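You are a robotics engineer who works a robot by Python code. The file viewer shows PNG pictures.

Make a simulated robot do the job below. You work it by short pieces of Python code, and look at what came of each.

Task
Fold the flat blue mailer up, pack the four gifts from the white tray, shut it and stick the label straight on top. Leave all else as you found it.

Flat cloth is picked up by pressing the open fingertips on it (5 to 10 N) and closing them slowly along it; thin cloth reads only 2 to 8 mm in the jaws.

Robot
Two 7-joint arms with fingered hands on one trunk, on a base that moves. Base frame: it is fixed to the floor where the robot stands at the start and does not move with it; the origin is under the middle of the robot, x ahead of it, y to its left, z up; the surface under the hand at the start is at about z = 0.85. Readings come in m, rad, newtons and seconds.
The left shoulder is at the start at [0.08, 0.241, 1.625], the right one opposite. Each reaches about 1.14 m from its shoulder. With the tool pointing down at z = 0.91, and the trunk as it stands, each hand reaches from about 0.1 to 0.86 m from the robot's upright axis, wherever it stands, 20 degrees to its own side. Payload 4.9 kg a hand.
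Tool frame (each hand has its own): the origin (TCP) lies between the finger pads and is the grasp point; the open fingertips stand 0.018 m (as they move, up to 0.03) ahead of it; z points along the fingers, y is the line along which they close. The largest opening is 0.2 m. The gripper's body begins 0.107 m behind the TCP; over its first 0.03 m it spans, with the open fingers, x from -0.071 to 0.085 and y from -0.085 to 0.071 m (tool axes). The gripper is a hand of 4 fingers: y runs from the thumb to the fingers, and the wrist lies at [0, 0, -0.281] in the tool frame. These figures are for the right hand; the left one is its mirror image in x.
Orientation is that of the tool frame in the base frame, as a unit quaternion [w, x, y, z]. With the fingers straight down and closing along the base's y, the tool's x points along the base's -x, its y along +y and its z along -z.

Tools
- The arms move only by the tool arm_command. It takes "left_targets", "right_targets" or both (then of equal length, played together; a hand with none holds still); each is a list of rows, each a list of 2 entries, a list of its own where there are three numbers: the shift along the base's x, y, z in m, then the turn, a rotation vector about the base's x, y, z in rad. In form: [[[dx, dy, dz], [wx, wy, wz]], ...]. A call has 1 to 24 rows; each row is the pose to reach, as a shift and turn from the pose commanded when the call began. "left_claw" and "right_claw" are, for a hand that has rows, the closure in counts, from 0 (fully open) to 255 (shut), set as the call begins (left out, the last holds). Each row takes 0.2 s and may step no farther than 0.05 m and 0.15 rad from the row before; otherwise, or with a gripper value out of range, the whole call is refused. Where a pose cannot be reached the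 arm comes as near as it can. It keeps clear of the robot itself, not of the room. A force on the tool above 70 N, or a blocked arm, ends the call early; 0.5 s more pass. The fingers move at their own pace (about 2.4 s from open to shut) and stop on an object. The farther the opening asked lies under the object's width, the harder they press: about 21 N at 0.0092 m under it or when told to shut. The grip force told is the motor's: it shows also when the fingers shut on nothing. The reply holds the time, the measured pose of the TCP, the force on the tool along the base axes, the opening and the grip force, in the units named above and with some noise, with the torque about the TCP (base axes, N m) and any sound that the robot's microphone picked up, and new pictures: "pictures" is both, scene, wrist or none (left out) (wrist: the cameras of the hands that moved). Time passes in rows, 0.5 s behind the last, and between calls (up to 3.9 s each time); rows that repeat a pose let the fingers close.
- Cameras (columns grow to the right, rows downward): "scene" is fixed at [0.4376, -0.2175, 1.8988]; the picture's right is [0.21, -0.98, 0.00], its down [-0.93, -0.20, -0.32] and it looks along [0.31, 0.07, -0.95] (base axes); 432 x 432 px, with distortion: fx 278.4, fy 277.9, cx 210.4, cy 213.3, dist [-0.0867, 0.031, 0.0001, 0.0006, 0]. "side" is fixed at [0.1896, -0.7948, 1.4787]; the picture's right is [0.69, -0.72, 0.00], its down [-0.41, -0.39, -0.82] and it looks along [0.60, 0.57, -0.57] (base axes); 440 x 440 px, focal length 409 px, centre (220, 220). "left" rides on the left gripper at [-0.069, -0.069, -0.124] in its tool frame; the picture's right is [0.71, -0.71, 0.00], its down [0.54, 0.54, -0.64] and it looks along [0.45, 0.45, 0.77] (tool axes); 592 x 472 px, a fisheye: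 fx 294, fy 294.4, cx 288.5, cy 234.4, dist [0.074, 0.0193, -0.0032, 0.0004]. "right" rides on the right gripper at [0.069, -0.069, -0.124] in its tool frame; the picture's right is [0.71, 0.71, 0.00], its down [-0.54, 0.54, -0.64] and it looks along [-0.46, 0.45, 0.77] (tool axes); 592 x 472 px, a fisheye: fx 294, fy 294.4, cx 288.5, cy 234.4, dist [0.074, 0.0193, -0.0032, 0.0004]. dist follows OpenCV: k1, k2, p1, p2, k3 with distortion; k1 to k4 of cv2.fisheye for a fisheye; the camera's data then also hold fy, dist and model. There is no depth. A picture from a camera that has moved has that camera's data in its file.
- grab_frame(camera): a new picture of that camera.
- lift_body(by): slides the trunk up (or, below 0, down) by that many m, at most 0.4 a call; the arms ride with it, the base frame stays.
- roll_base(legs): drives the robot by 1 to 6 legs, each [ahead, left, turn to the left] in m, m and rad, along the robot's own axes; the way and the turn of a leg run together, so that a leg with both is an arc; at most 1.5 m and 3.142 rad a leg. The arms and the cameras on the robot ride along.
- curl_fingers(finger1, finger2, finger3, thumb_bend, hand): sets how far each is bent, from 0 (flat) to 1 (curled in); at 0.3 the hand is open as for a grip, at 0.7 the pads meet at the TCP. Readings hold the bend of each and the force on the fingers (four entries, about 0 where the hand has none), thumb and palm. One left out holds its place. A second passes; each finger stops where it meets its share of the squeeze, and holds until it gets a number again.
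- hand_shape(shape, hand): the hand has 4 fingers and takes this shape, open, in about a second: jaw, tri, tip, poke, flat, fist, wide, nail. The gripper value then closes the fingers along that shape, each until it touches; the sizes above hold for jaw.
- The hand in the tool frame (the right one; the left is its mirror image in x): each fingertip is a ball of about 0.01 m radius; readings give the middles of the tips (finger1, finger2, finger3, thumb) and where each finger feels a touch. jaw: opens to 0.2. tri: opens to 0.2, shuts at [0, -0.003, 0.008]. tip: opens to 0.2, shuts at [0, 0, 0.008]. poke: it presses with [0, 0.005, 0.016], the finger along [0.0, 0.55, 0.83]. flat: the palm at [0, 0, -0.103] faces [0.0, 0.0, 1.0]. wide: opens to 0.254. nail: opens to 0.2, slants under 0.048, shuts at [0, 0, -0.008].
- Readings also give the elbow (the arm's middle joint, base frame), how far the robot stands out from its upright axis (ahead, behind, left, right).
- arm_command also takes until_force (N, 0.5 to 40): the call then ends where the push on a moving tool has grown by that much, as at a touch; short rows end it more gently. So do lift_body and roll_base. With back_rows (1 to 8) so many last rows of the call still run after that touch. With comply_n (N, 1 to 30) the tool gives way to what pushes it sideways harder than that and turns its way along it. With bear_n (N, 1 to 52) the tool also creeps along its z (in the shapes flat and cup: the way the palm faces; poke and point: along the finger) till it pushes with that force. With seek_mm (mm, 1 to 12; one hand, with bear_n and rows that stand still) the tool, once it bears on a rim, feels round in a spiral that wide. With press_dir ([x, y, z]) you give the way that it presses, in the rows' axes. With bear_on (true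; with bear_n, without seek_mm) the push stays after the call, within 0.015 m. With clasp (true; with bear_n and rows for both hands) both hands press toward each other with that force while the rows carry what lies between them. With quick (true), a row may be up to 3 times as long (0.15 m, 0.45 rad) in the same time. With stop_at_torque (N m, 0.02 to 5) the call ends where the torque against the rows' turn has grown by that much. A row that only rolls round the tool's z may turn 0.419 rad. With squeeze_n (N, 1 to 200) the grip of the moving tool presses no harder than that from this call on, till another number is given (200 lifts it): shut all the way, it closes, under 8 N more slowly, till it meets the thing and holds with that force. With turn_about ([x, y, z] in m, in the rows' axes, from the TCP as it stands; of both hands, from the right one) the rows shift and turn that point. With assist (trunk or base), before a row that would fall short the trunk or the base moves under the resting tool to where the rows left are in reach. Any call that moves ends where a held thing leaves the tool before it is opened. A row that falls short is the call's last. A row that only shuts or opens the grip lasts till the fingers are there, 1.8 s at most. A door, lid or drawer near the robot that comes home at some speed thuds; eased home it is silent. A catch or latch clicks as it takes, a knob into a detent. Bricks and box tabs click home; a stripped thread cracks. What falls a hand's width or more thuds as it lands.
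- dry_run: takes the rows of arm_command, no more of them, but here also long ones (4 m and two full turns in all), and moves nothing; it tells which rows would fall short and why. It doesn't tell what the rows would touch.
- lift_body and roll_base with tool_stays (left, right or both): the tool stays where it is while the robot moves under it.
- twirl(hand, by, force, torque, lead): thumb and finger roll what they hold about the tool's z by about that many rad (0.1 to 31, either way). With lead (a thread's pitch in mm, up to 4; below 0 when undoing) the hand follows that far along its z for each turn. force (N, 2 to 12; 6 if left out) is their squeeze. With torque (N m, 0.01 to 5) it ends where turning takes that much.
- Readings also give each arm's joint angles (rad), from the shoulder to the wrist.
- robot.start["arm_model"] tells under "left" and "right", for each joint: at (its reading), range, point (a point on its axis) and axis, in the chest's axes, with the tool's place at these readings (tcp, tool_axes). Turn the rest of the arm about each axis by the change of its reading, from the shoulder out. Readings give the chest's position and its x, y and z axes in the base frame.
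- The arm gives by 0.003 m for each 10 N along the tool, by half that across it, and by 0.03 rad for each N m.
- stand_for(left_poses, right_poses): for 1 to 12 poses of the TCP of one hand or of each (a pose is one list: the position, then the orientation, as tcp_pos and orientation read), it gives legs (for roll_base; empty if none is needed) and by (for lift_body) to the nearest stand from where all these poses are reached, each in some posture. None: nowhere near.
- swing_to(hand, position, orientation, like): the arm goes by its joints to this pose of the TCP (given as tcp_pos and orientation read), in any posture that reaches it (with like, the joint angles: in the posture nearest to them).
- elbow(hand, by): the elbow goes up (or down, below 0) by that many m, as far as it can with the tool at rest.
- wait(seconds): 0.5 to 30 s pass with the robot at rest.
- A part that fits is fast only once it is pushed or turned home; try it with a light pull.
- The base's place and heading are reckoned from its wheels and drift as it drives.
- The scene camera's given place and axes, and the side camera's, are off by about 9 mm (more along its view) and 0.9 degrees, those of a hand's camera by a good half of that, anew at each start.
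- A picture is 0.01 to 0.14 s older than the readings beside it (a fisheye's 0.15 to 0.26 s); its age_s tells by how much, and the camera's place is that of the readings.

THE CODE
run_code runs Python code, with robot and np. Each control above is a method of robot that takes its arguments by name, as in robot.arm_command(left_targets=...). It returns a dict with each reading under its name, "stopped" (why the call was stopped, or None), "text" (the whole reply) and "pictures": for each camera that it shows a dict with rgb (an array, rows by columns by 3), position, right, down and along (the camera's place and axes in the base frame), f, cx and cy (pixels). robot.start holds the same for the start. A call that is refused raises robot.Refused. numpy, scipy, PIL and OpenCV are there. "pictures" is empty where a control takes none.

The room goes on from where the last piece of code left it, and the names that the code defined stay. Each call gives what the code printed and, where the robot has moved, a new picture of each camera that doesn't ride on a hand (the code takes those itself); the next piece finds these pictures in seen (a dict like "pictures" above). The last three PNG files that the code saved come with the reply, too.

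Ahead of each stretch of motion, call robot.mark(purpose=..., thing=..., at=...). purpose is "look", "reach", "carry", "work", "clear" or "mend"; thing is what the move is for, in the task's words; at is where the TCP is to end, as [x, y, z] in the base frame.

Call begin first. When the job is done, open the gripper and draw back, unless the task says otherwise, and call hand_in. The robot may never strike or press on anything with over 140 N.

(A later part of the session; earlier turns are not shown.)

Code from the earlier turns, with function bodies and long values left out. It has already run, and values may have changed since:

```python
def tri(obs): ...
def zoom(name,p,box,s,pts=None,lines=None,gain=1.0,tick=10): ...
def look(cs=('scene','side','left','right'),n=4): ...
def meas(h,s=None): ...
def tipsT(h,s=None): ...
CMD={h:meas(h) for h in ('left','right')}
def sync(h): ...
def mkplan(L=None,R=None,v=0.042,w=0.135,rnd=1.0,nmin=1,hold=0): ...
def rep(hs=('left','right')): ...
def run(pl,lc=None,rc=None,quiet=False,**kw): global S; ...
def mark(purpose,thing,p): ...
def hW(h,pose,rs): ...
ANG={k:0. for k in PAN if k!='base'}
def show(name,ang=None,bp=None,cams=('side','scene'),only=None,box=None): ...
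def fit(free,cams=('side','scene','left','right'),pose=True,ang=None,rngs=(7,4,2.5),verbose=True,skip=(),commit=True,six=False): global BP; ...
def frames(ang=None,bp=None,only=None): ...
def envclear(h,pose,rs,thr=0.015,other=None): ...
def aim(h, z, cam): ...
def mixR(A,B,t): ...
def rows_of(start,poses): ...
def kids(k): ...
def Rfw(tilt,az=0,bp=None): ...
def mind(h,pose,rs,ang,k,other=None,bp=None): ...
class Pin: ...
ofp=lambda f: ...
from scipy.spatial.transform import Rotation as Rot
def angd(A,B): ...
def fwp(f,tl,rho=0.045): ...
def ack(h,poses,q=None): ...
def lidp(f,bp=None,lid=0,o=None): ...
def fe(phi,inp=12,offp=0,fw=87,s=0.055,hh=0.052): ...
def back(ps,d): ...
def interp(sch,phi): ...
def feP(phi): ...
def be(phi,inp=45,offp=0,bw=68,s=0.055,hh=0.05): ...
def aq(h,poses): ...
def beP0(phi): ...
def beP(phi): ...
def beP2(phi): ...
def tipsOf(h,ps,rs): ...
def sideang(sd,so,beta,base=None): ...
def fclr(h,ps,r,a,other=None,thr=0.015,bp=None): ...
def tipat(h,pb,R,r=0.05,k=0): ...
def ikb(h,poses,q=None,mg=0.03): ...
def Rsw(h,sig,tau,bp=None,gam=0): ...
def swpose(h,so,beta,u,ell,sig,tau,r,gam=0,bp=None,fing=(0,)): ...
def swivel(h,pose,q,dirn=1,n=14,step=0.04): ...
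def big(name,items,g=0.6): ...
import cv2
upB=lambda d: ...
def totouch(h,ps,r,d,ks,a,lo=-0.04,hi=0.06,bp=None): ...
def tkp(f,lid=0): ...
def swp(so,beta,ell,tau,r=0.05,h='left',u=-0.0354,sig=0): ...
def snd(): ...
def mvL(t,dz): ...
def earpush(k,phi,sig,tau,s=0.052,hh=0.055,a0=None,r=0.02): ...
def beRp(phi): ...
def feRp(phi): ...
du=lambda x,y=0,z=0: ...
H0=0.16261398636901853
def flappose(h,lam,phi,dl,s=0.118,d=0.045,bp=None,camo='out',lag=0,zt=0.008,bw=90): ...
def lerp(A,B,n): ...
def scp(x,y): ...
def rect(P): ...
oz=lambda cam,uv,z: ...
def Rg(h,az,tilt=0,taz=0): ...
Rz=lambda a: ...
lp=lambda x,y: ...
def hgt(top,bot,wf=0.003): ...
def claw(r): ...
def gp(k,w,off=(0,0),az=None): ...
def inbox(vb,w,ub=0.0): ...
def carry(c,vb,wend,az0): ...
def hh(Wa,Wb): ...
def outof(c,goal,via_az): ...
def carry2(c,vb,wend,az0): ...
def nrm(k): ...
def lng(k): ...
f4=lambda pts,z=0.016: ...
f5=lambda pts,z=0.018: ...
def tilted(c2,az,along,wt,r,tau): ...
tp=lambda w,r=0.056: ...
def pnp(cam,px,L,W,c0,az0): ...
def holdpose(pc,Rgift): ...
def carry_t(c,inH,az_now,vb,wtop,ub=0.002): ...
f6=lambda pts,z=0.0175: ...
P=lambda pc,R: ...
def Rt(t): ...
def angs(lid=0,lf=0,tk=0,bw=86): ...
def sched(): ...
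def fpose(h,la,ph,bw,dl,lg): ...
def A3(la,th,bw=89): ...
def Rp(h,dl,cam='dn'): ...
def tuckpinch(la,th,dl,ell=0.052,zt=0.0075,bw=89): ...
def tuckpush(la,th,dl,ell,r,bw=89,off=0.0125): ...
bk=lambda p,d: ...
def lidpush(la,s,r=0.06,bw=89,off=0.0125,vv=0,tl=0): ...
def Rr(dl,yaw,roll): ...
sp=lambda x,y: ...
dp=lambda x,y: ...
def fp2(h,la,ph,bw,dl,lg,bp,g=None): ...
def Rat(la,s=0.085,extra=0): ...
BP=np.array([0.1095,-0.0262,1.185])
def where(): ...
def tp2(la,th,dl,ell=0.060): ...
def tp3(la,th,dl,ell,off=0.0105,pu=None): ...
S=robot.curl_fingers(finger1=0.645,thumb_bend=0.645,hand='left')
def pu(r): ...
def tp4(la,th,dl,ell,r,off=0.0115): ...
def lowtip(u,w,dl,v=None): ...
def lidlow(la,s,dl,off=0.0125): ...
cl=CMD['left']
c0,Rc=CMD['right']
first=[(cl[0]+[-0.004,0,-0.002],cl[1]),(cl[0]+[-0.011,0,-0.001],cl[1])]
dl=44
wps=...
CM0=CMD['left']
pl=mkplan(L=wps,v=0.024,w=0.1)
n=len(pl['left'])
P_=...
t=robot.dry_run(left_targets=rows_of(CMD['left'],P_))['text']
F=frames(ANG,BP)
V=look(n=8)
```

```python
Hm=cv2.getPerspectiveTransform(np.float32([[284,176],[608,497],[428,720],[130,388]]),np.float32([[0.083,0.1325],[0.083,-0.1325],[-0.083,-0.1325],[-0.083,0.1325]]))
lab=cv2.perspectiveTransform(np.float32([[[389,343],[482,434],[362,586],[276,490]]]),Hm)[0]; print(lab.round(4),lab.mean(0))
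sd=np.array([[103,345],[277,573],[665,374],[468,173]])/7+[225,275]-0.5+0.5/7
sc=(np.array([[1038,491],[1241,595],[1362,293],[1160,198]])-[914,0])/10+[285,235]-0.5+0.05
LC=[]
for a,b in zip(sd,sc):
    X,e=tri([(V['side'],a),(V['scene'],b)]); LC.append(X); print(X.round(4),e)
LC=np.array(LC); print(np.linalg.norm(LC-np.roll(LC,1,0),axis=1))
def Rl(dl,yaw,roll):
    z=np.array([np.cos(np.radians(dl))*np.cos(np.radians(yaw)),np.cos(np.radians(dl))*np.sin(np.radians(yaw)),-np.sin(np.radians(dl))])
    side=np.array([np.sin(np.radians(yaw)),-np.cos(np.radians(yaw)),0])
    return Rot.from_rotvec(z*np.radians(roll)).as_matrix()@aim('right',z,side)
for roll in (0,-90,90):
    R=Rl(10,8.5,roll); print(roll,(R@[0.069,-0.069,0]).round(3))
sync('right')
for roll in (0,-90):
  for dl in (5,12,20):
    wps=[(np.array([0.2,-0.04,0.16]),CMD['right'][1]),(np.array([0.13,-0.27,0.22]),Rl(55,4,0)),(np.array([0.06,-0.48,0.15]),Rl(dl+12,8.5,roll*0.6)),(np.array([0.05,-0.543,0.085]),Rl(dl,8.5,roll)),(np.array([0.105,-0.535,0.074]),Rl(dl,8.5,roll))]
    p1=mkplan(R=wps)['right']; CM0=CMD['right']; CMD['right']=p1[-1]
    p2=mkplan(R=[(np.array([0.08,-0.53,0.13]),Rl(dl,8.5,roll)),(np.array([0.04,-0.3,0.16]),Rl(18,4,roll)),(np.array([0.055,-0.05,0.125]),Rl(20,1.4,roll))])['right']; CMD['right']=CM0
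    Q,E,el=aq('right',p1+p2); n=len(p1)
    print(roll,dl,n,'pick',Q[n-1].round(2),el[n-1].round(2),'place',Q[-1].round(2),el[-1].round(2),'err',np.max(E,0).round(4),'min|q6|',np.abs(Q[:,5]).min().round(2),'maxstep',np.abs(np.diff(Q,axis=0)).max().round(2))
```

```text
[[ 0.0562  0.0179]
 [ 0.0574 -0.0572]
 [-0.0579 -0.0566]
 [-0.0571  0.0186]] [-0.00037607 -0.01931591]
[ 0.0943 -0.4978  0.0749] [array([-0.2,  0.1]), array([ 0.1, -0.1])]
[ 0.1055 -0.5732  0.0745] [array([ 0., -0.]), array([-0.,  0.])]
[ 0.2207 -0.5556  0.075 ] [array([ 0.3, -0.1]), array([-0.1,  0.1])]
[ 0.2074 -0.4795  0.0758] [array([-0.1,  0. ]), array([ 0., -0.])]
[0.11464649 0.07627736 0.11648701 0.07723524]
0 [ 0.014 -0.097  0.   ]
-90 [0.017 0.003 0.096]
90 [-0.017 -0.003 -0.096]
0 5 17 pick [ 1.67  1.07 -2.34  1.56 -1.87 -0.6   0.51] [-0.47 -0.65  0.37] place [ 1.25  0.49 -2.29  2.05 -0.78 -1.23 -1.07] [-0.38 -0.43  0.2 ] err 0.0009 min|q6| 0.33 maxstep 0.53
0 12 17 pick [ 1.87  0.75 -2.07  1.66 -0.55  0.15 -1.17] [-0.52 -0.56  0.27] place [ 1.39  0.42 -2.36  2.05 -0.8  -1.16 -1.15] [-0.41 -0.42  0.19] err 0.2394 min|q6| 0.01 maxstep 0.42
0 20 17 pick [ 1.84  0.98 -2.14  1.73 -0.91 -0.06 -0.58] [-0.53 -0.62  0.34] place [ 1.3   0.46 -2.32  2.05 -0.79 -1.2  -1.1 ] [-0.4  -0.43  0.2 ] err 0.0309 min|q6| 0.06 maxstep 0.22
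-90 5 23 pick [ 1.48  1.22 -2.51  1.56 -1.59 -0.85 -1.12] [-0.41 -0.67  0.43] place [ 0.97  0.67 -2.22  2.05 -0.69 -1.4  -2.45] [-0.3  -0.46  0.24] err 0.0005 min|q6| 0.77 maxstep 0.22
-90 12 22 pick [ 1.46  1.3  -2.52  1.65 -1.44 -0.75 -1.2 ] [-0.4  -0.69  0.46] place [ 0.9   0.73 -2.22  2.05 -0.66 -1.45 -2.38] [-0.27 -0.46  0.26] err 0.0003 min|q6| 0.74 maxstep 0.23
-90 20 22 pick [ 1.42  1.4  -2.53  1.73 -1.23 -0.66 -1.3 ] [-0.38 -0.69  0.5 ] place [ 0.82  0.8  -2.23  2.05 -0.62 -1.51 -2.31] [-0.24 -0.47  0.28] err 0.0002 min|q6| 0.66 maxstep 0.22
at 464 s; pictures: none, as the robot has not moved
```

```python
ex=(LC[3]+LC[2]-LC[0]-LC[1])/2; ey=(LC[0]+LC[3]-LC[1]-LC[2])/2
az=(np.degrees(np.arctan2(ex[1],ex[0]))+np.degrees(np.arctan2(-ey[0],ey[1])))/2; print(az,LC.mean(0))
ea=np.array([np.cos(np.radians(az)),np.sin(np.radians(az)),0]); LF=(LC[0]+LC[1])/2
Rpk=Rl(8,az,-90)
pk=LF+0.0105*ea-0.008*Rpk[:,2]
hov=pk-0.045*ea+[0,0,0.002]
sync('right'); sync('left')
c0,Rc=CMD['right']
wps=[(c0+[0.003,-0.01,0.04],Rc),(np.array([0.19,-0.16,0.19]),mixR(Rc,Rl(55,4,0),0.5)),(np.array([0.13,-0.31,0.2]),Rl(50,5,-10)),(np.array([0.06,-0.47,0.15]),Rl(24,az,-55)),(hov+[-0.008,0.005,0.02],Rl(11,az,-85)),(hov,Rpk)]
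pl=mkplan(R=wps); n=len(pl['right'])
cl=CMD['left']; pl['left']=[(cl[0]+np.array([-0.002,0,0.018])*min(1,(i+1)/4),cl[1]) for i in range(n)]
WL=hW('left',pl['left'][-1],[0.037]*4)
for i,ps in enumerate(pl['right']):
    r=max(0.028,0.065-0.0084*i)
    print(i,ps[0].round(3),envclear('right',ps,[r]*4,0.025,WL),{k:v for k,v in fclr('right',ps,r,A3(90,90,89.5),thr=0.02).items() if 'lid' in k or 'soR' in k})
Q,E,el=aq('right',pl['right']); print(Q[-1].round(2),el[-1].round(2),E.max(),np.abs(Q[:,5]).min())
t=robot.dry_run(right_targets=rows_of(CMD['right'],pl['right']))['text']; print(n,t[:200])
```

```text
9.055054341470926 [ 0.15697853 -0.5265128   0.07504736]
0 [ 0.213 -0.038  0.143] {} {}
1 [ 0.209 -0.067  0.162] {} {}
2 [ 0.201 -0.105  0.174] {} {}
3 [ 0.193 -0.142  0.184] {} {}
4 [ 0.181 -0.18   0.191] {} {}
5 [ 0.167 -0.217  0.194] {} {}
6 [ 0.152 -0.254  0.196] {} {}
7 [ 0.138 -0.29   0.198] {} {}
8 [ 0.126 -0.319  0.196] {} {}
9 [ 0.116 -0.343  0.19 ] {} {}
10 [ 0.106 -0.365  0.183] {} {}
11 [ 0.096 -0.387  0.176] {} {}
12 [ 0.087 -0.409  0.169] {} {}
13 [ 0.077 -0.431  0.162] {} {}
14 [ 0.068 -0.452  0.155] {} {}
15 [ 0.061 -0.472  0.147] {} {}
16 [ 0.057 -0.488  0.136] {} {}
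17 [ 0.055 -0.504  0.124] {} {}
18 [ 0.053 -0.519  0.112] {} {}
19 [ 0.053 -0.532  0.098] {} {}
20 [ 0.058 -0.542  0.078] {'table': (24, 'f3 prox')} {}
[ 1.56  1.28 -2.57  1.67 -1.6  -0.82 -1.14] [-0.44 -0.69  0.45] 0.00021005546457736595 0.7521819888520929
21 every row is in reach
right fingertips at the last pose, as now bent (base frame): [[0.531, -0.557, 0.97], [0.519, -0.554, 0.879], [0.543, -0.466, 0.88], [0.555, -0.468, 0.97]]
at 464 s; pictures: scene, side
```

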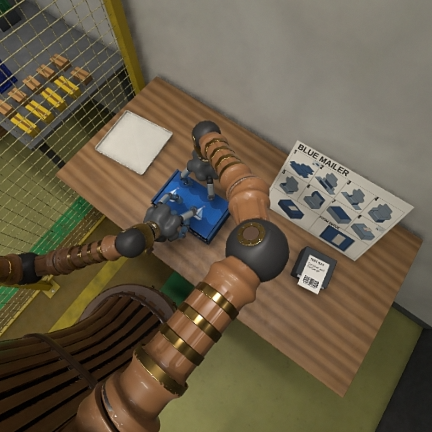

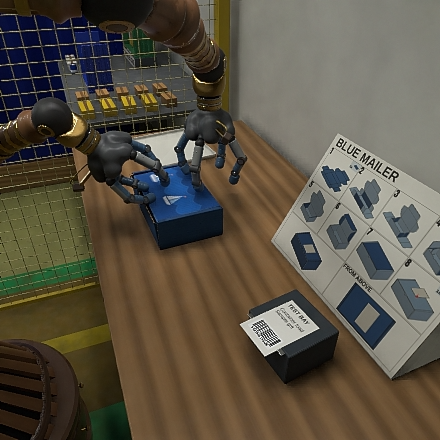

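```python
mark('reach','label',hov)
run(pl,rc=claw(0.028))
V=look(); fit(['lid'],ang={'lid':90,'tk':90},cams=('side','scene','left'))
big('a.png',[('side',(80,120,260,270),5),('left',(50,0,550,350),2)],0.6)
zoom('b.png',V['right'],(0,0,592,472),2.5,lines=[np.r_[LC,LC[:1]]],tick=50)
```

```text
R p [ 0.0554 -0.5422  0.0771] z [ 0.98  0.16 -0.14] F [0.4 0.3 1.1] w 0.0356 g 0.1 ff [0.0, 0.1, 0.0, 0.0, 0.0, 0.0] q [1.58, 1.28, -2.57, 1.68, -1.61, -0.82, -1.15]
L p [ 0.0529 -0.0262  0.1278] z [ 0.7   0.02 -0.72] F [ 0.2  0.8 -0.1] w 0.0534 g 0.1 ff [0.0, 0.0, 0.0, 0.1, 0.0, 0.1] q [1.06, 0.12, -1.78, 2.1, -0.39, -1.48, -0.11]
t 469.7 stopped: None ["left joints allow a turn about the tool's z of: [4.712, -3.142]", "right joints allow a turn about the tool's z of: [4.014, -1.92]"]
BP [ 0.1102 -0.0278  2.1936] {'lid': (92.9, 70)} n [284, 256, 124] med 0.95
at 470 s; pictures: scene, side, a.png, b.png
```

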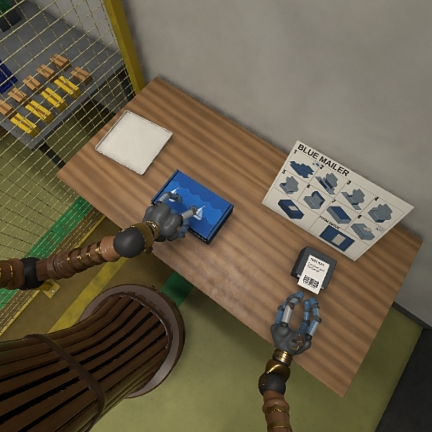

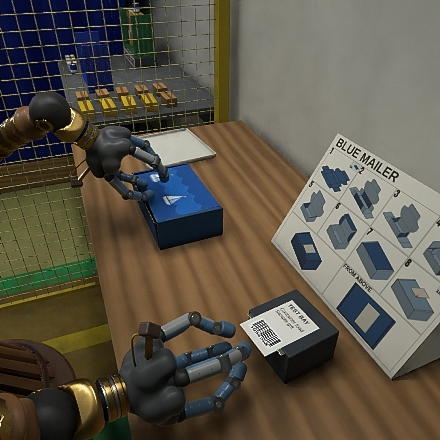

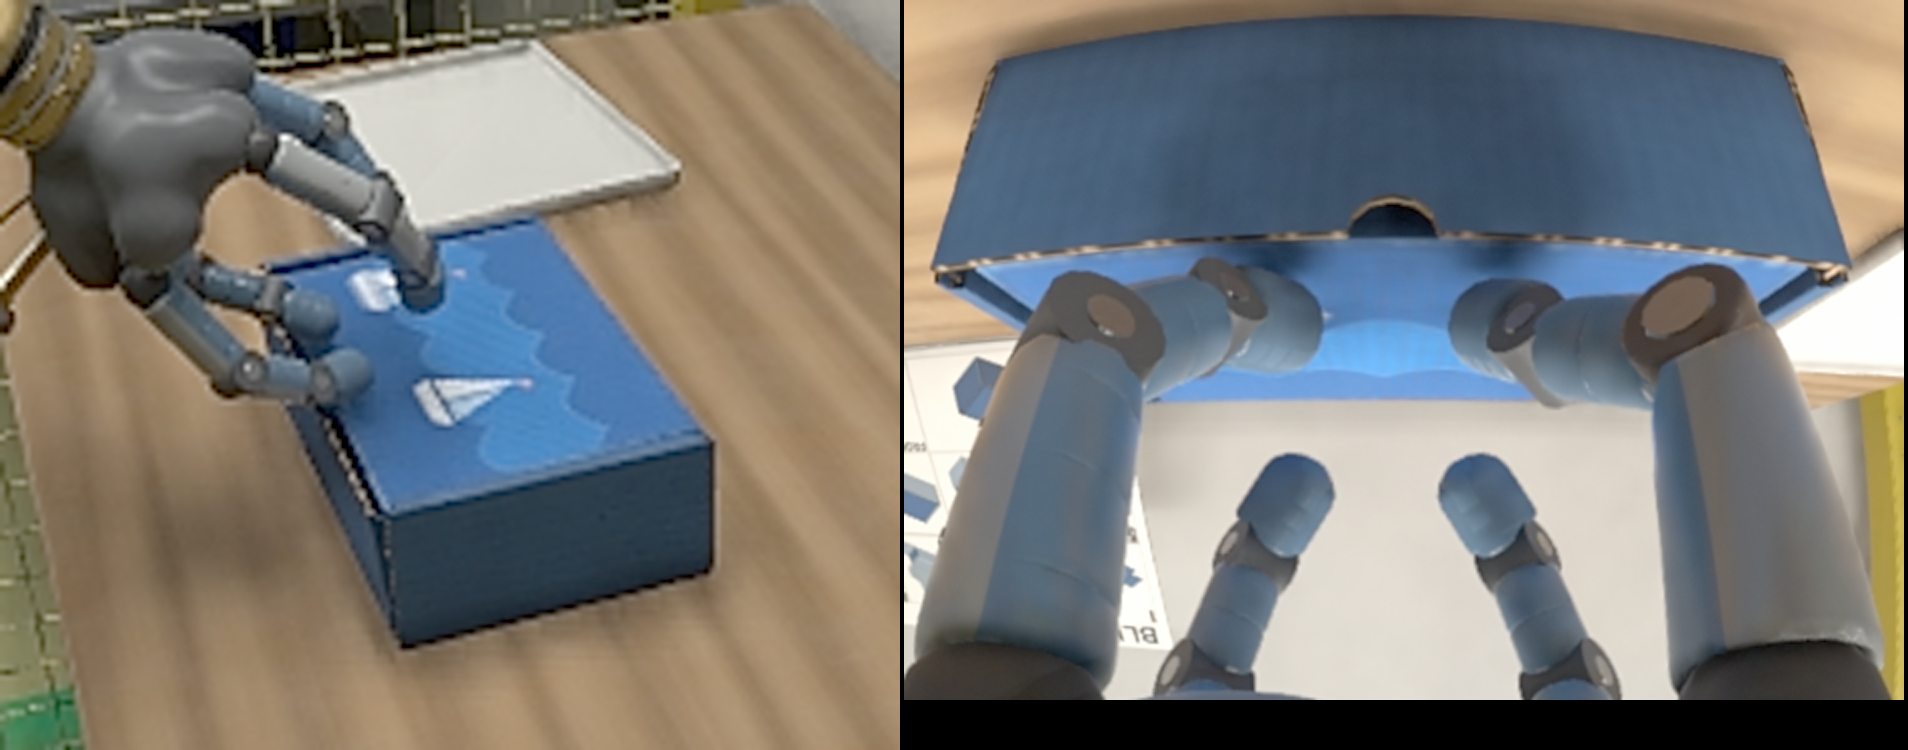

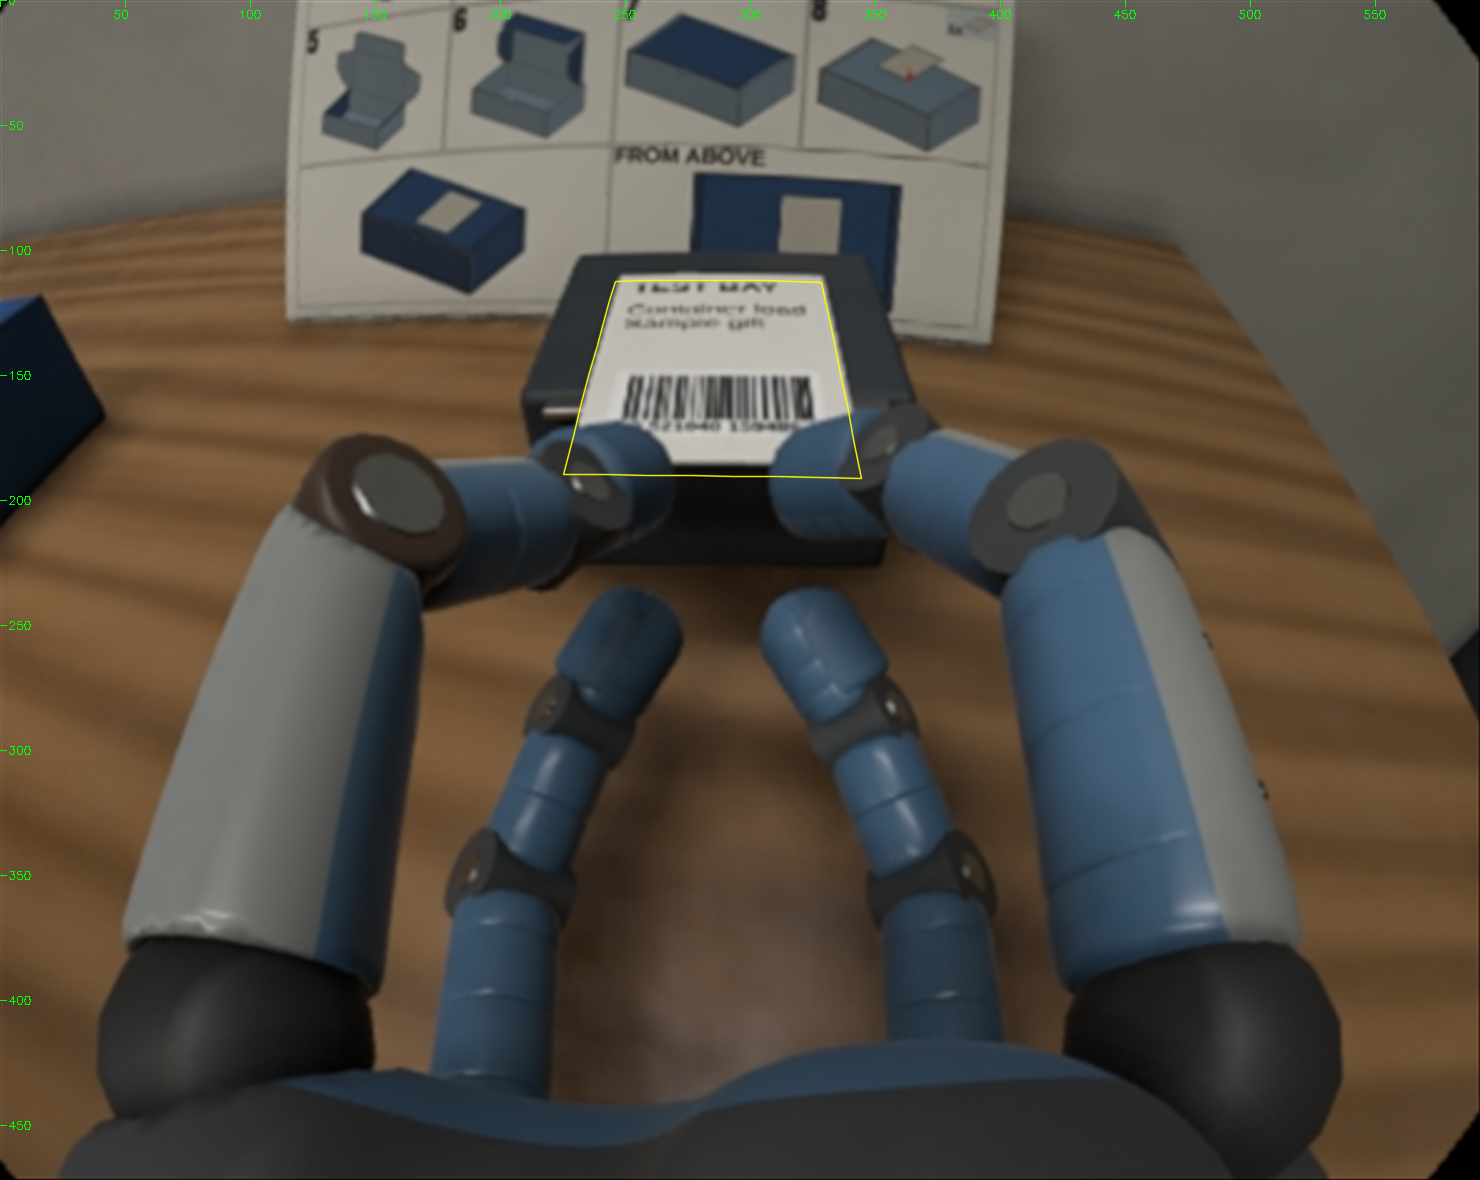

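```python
V=look(n=8)
tt=tipsT('right'); print(tt.round(4))
zoom('a.png',V['side'],(190,290,320,400),10,pts=tt,lines=[np.r_[LC,LC[:1]]])
zoom('b.png',V['right'],(190,90,400,290),6,pts=tt,lines=[np.r_[LC,LC[:1]]],gain=1.2)
zoom('c.png',V['scene'],(270,245,345,330),12,pts=tt,lines=[np.r_[LC,LC[:1]]])
```

```text
[[ 0.0692 -0.5607  0.0956]
 [ 0.064  -0.5614  0.0554]
 [ 0.0571 -0.5218  0.0568]
 [ 0.0641 -0.5203  0.095 ]]
at 470 s; pictures: a.png, b.png, c.png
```

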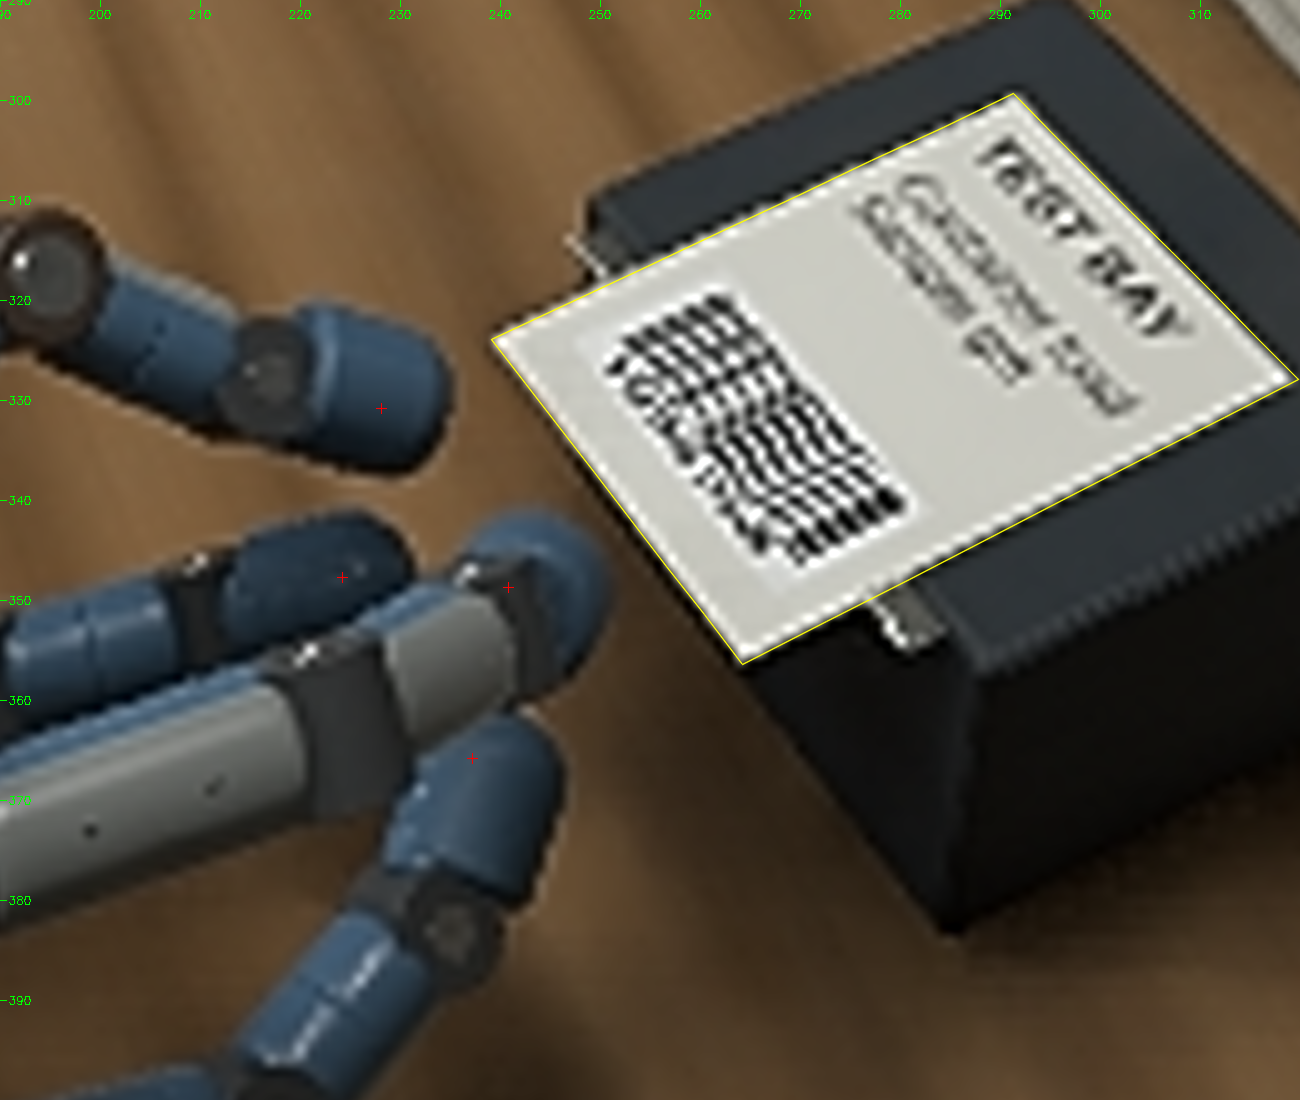

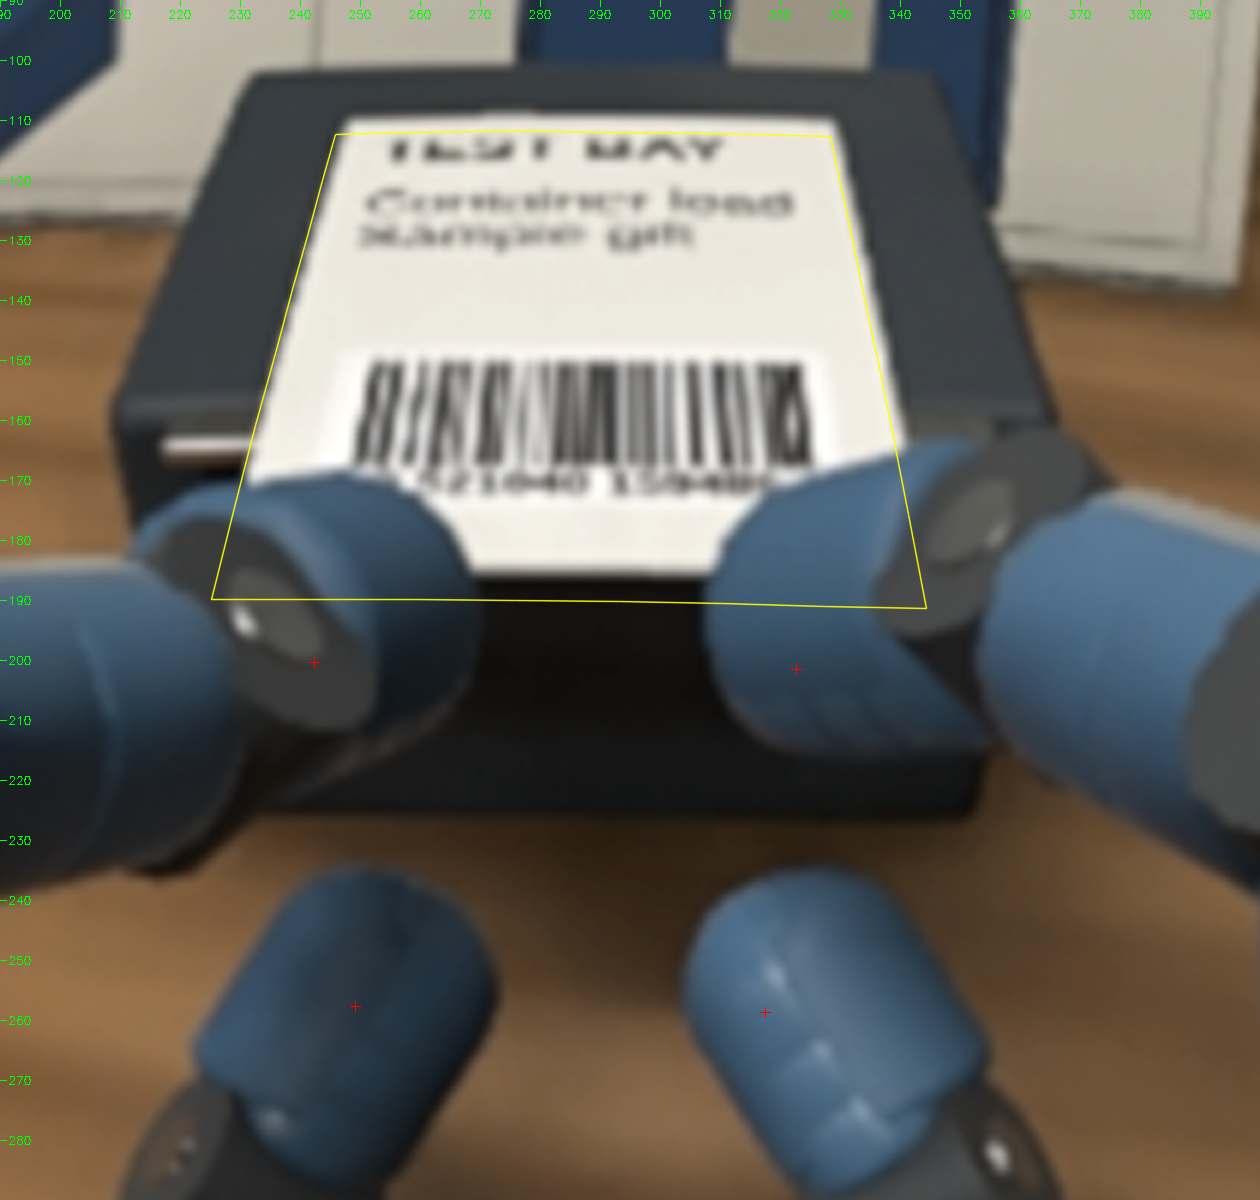

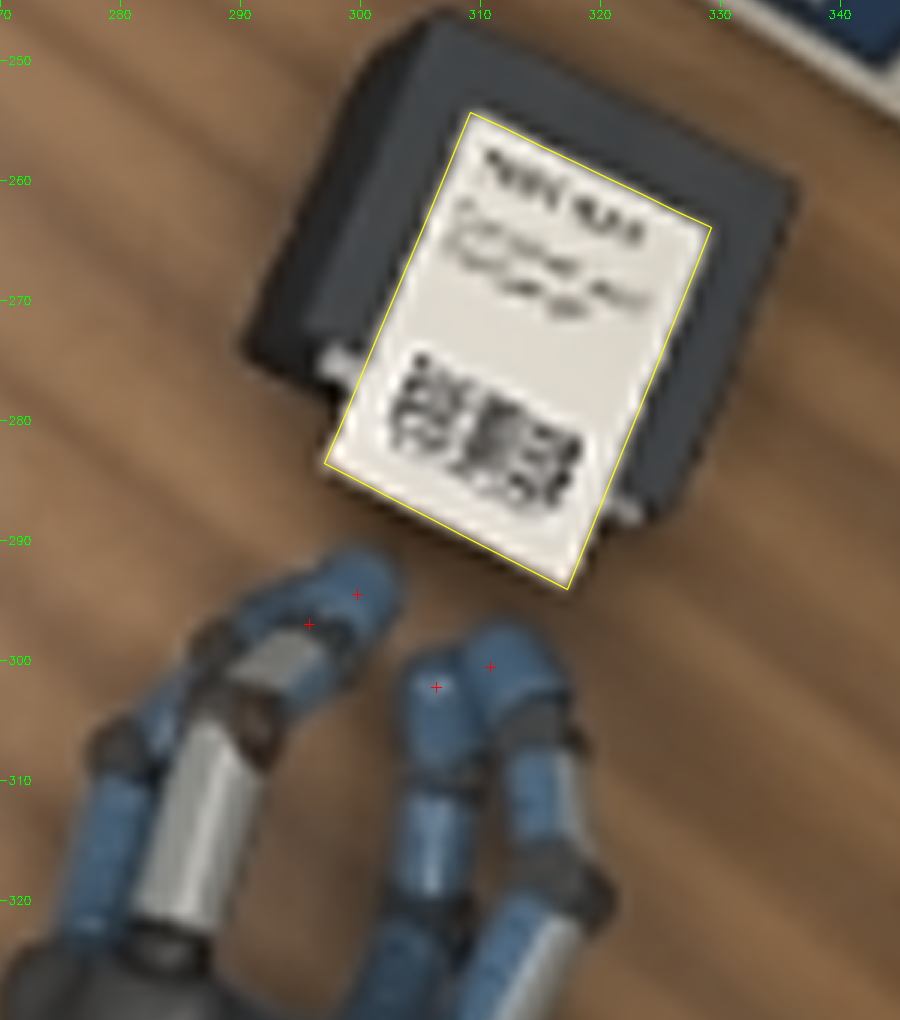

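```python
print(CMD['right'][0]-meas('right')[0]); sync('right')
pk=LF+0.011*ea-0.008*Rpk[:,2]+[0,-0.0005,0.0002]
c0=CMD['right'][0]
P_=[(c0+(pk-c0)*f,Rpk) for f in (0.35,0.7,0.92,1)]
t=robot.dry_run(right_targets=rows_of(CMD['right'],P_))['text']; assert 'every row' in t
mark('reach','label',pk)
run({'right':P_},until_force=6)
print(pk.round(4),tipsT('right').round(4))
err=pk-meas('right')[0]; print(err)
V=look(('side','right'),n=3)
big('a.png',[('side',(190,290,320,400),7),('right',(190,90,400,290),4)],0.8)
```

```text
[2.58614219e-03 3.66832169e-05 6.93740631e-04]
R p [ 0.1053 -0.5342  0.076 ] z [ 0.98  0.16 -0.14] F [-0.2 -0.5 -0.2] w 0.0356 g 0.0 ff [0.0, 0.0, 0.1, 0.1, 0.1, 0.1] q [1.55, 1.22, -2.46, 1.62, -1.61, -0.71, -1.17]
t 472.2 stopped: None ["right joints allow a turn about the tool's z of: [4.014, -2.094]"]
[ 0.1029 -0.5355  0.076 ] [[ 0.1191 -0.5523  0.0947]
 [ 0.1139 -0.5536  0.0546]
 [ 0.1068 -0.5141  0.0554]
 [ 0.1138 -0.512   0.0936]]
[-2.32179842e-03 -1.33136032e-03 -6.25936858e-06]
at 472 s; pictures: scene, side, a.png
```

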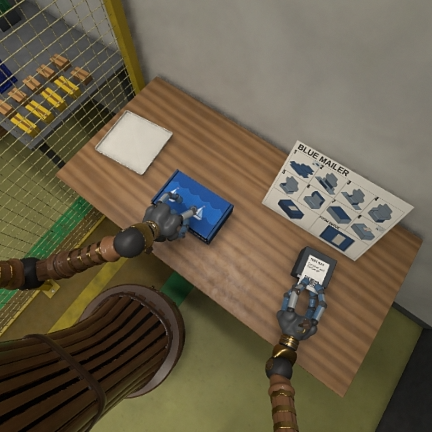

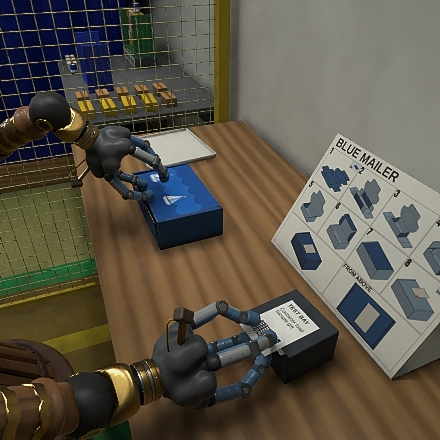

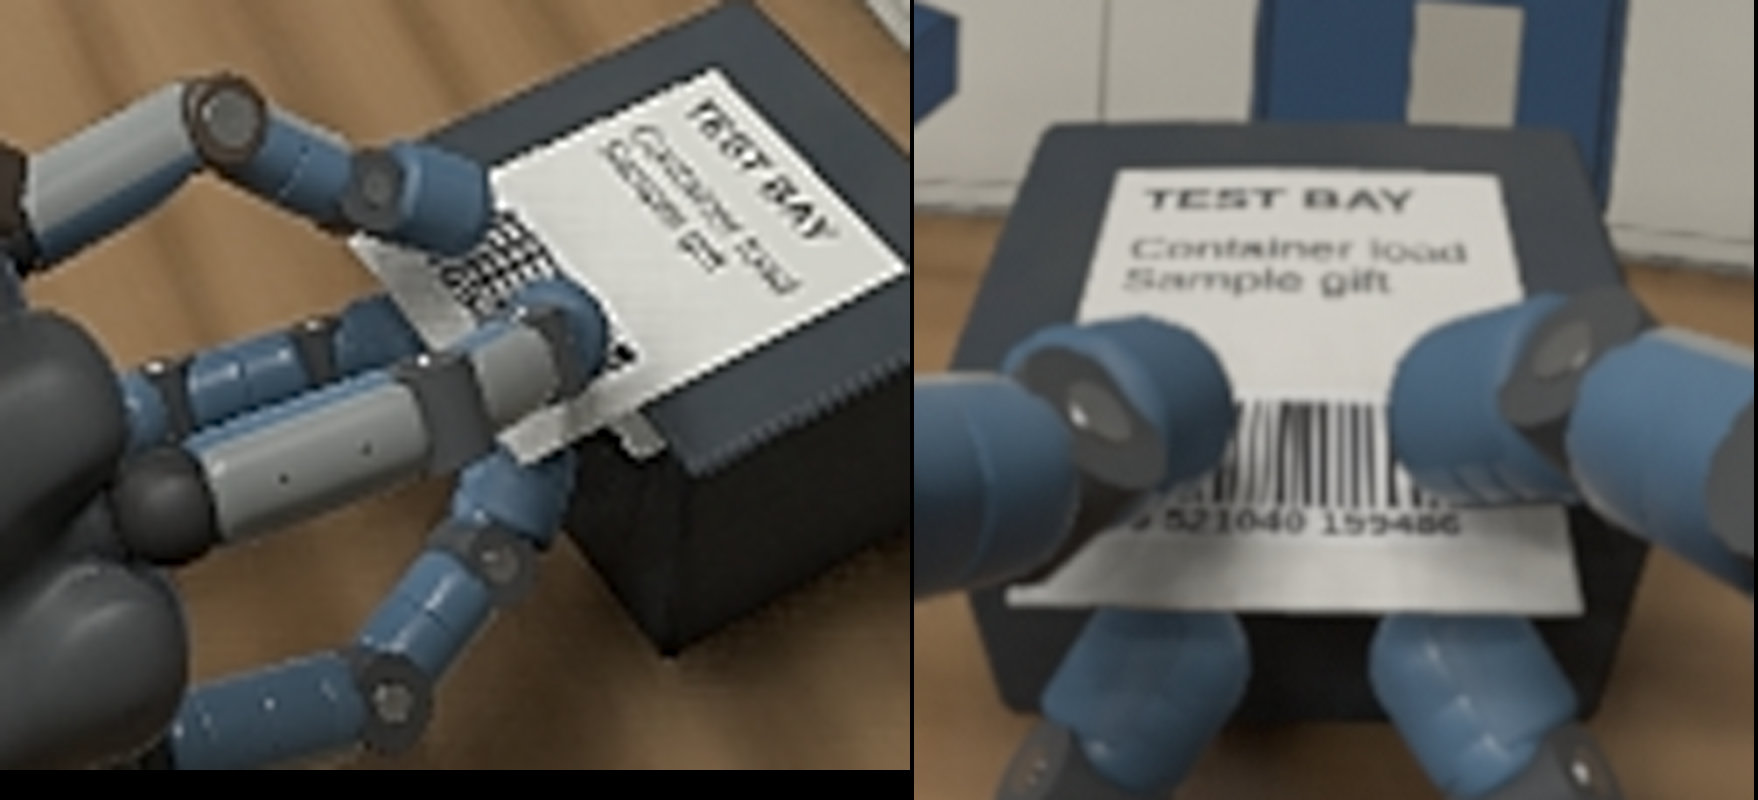

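```python
c0=CMD['right'][0]
mark('reach','label',pk)
run({'right':[(c0-0.0012*ea,Rpk)]*4},rc=255,squeeze_n=14)
print(S['right_fingertips'],S['right_bend'],S.get('right_touch'),S['right_moment'])
V=look(('side','right','scene'),n=3)
big('a.png',[('side',(190,290,330,400),7),('right',(190,90,400,290),4)],0.8)
```

```text
R p [ 0.1038 -0.5357  0.0758] z [ 0.98  0.16 -0.14] F [-0.4 -1.2  1.2] w 0.0074 g 0.1 ff [1.7, 0.1, 0.0, 0.0, 0.4, 0.0] q [1.55, 1.22, -2.46, 1.62, -1.61, -0.71, -1.16]
t 473.5 stopped: None ["right joints allow a turn about the tool's z of: [4.014, -2.094]"]
[[0.0153, -0.0006, 0.0088], [-0.0002, 0.0117, 0.0092], [-0.0119, 0.0006, 0.0097], [0.0001, -0.0151, 0.0076]] [0.68, 0.69, 0.69, 0.68] [[0.01, 0.0056, 0.0104], None, None, [-0.0055, -0.0108, 0.01]] [-0.01, -0.01, -0.01]
at 473 s; pictures: scene, side, a.png
```

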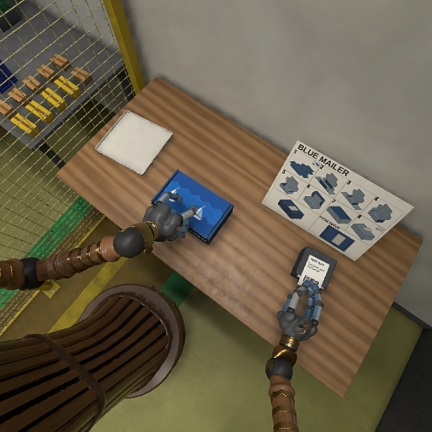

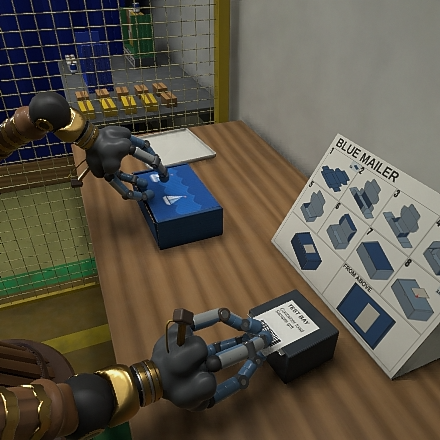

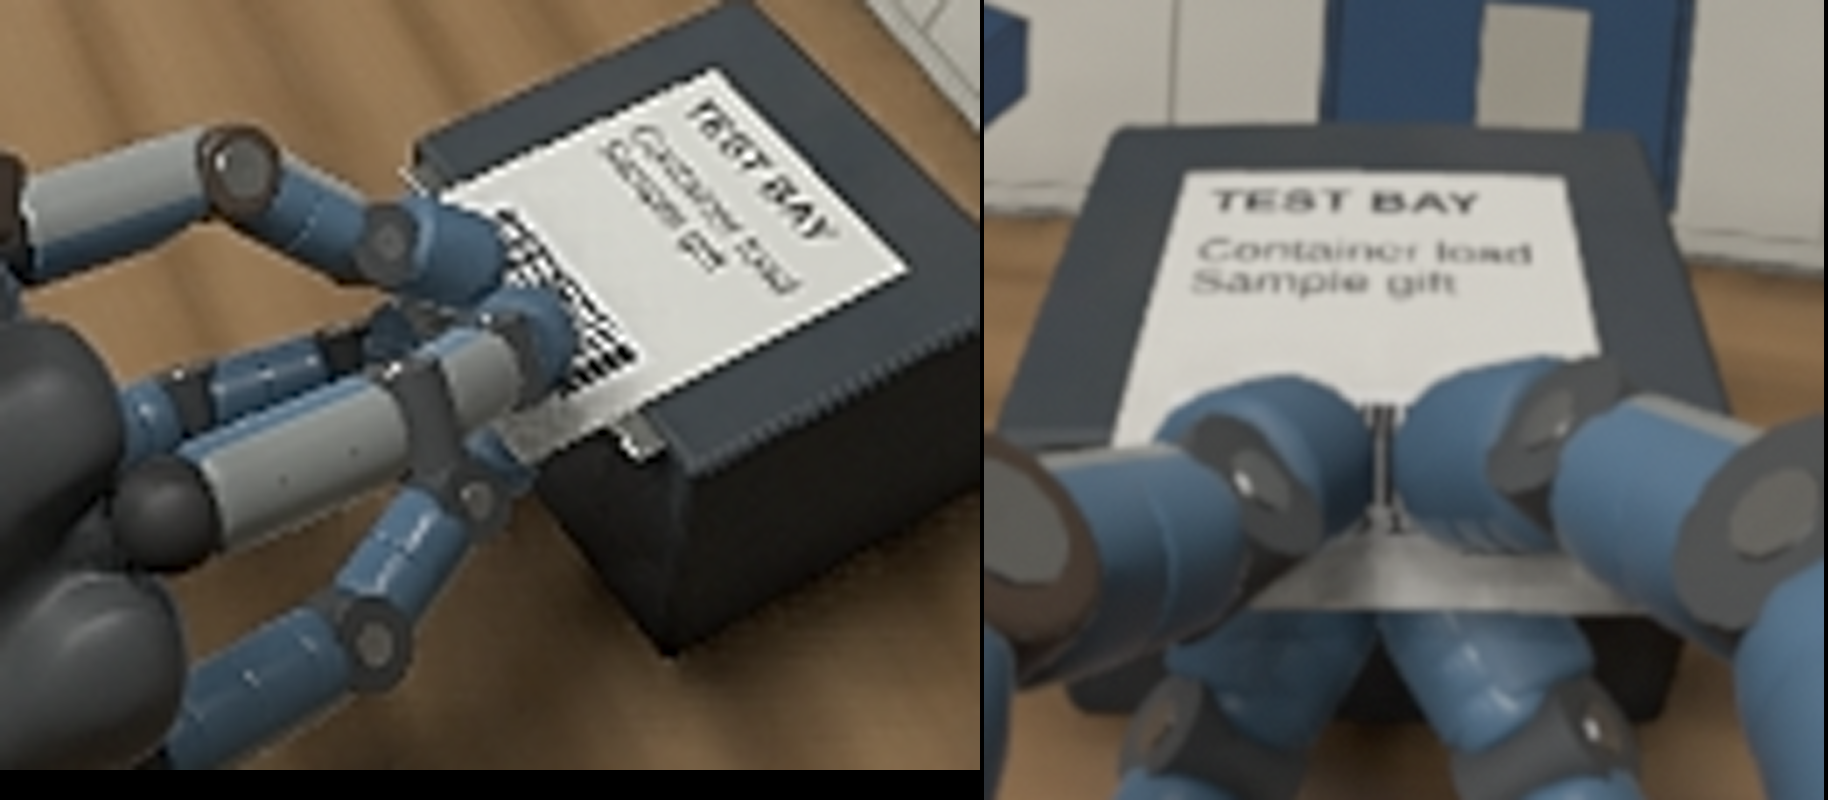

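```python
c0=CMD['right'][0]
run({'right':[(c0+[0,0,0.0015],Rpk)]*2},rc=255)
print(S['right_fingertips'],S['right_bend'],S.get('right_touch'),S['right_moment'])
V=look(('side','right','scene'),n=3)
big('a.png',[('side',(190,290,330,400),7),('right',(190,90,400,290),4)],0.8)
```

```text
R p [ 0.1063 -0.5356  0.0773] z [ 0.98  0.16 -0.14] F [ 3.7 -0.3 -0.8] w 0.0076 g 14.0 ff [13.0, 0.0, 14.5, 0.0, 11.2, 0.0] q [1.55, 1.22, -2.46, 1.62, -1.61, -0.71, -1.17]
t 474.4 stopped: None ["right joints allow a turn about the tool's z of: [4.014, -2.094]"]
[[0.0107, -0.0006, 0.0067], [0.0003, 0.0095, 0.0079], [-0.0088, -0.0012, 0.0078], [0.0, -0.0121, 0.006]] [0.7, 0.7, 0.7, 0.68] [[0.0067, 0.001, 0.0086], None, [-0.0045, -0.0015, 0.0068], [-0.0028, -0.0071, 0.0072]] [0.0, -0.01, 0.01]
at 474 s; pictures: scene, side, a.png
```

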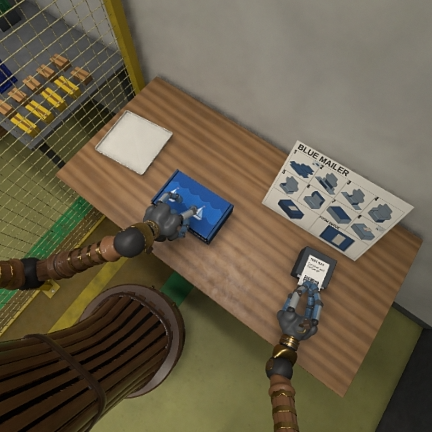

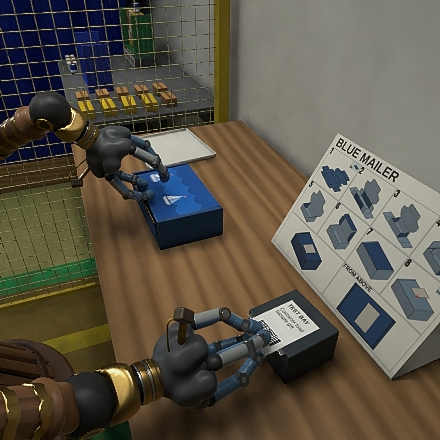

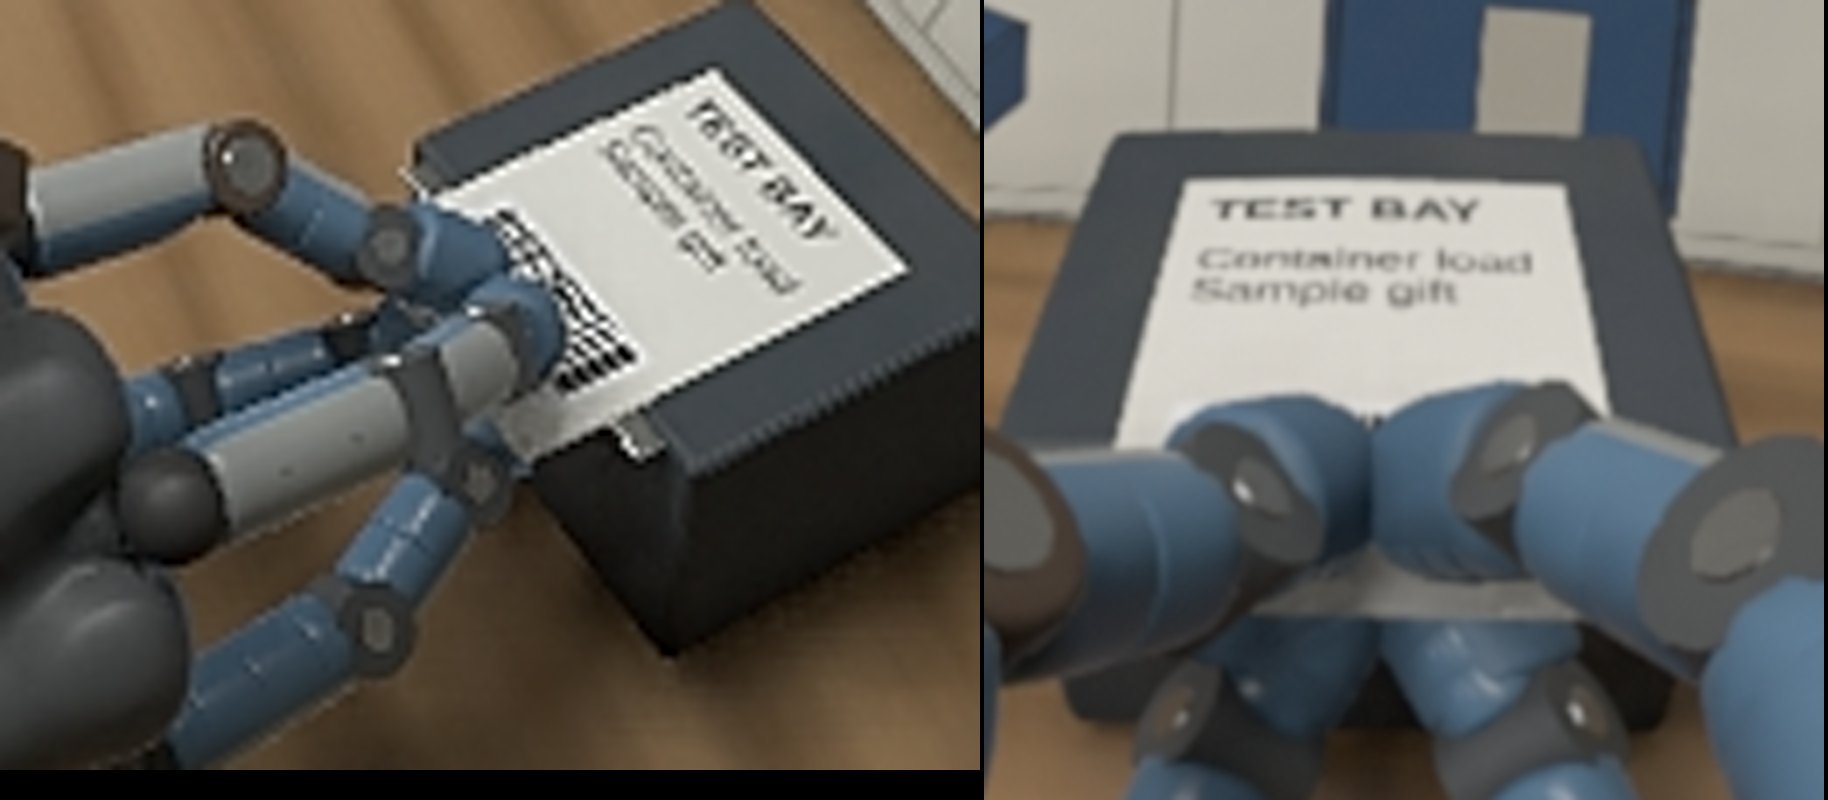

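```python
c0=CMD['right'][0]
P_=[(c0-a*ea+[0,0,b],Rpk) for a,b in [(0.003,0.002),(0.008,0.006),(0.014,0.013),(0.02,0.022),(0.025,0.033)]]
t=robot.dry_run(right_targets=rows_of(CMD['right'],P_))['text']; assert 'every row' in t
mark('carry','label',P_[-1][0])
run({'right':P_},until_force=15)
print(S['right_fingertips'],S['right_bend'],S.get('right_touch'),S['right_moment'])
V=look(('side','right','scene'),n=6)
big('a.png',[('side',(180,260,340,400),6),('right',(170,70,420,290),3.5)],0.8)
```

```text
R p [ 0.0804 -0.5392  0.1103] z [ 0.98  0.16 -0.14] F [-0.4  0.7 -1.3] w 0.0073 g 9.6 ff [10.5, 0.1, 12.9, 0.0, 8.5, 0.1] q [1.62, 1.29, -2.46, 1.74, -1.58, -0.7, -1.21]
t 476.6 stopped: None ["right joints allow a turn about the tool's z of: [4.189, -1.92]"]
[[0.0107, -0.0006, 0.0067], [0.0003, 0.0095, 0.0079], [-0.0097, -0.0015, 0.0085], [-0.0008, -0.0132, 0.0075]] [0.7, 0.7, 0.7, 0.68] [[0.006, 0.0008, 0.0078], None, [-0.0051, -0.001, 0.0069], [-0.0015, -0.0072, 0.0067]] [0.04, 0.02, -0.04]
at 477 s; pictures: scene, side, a.png
```

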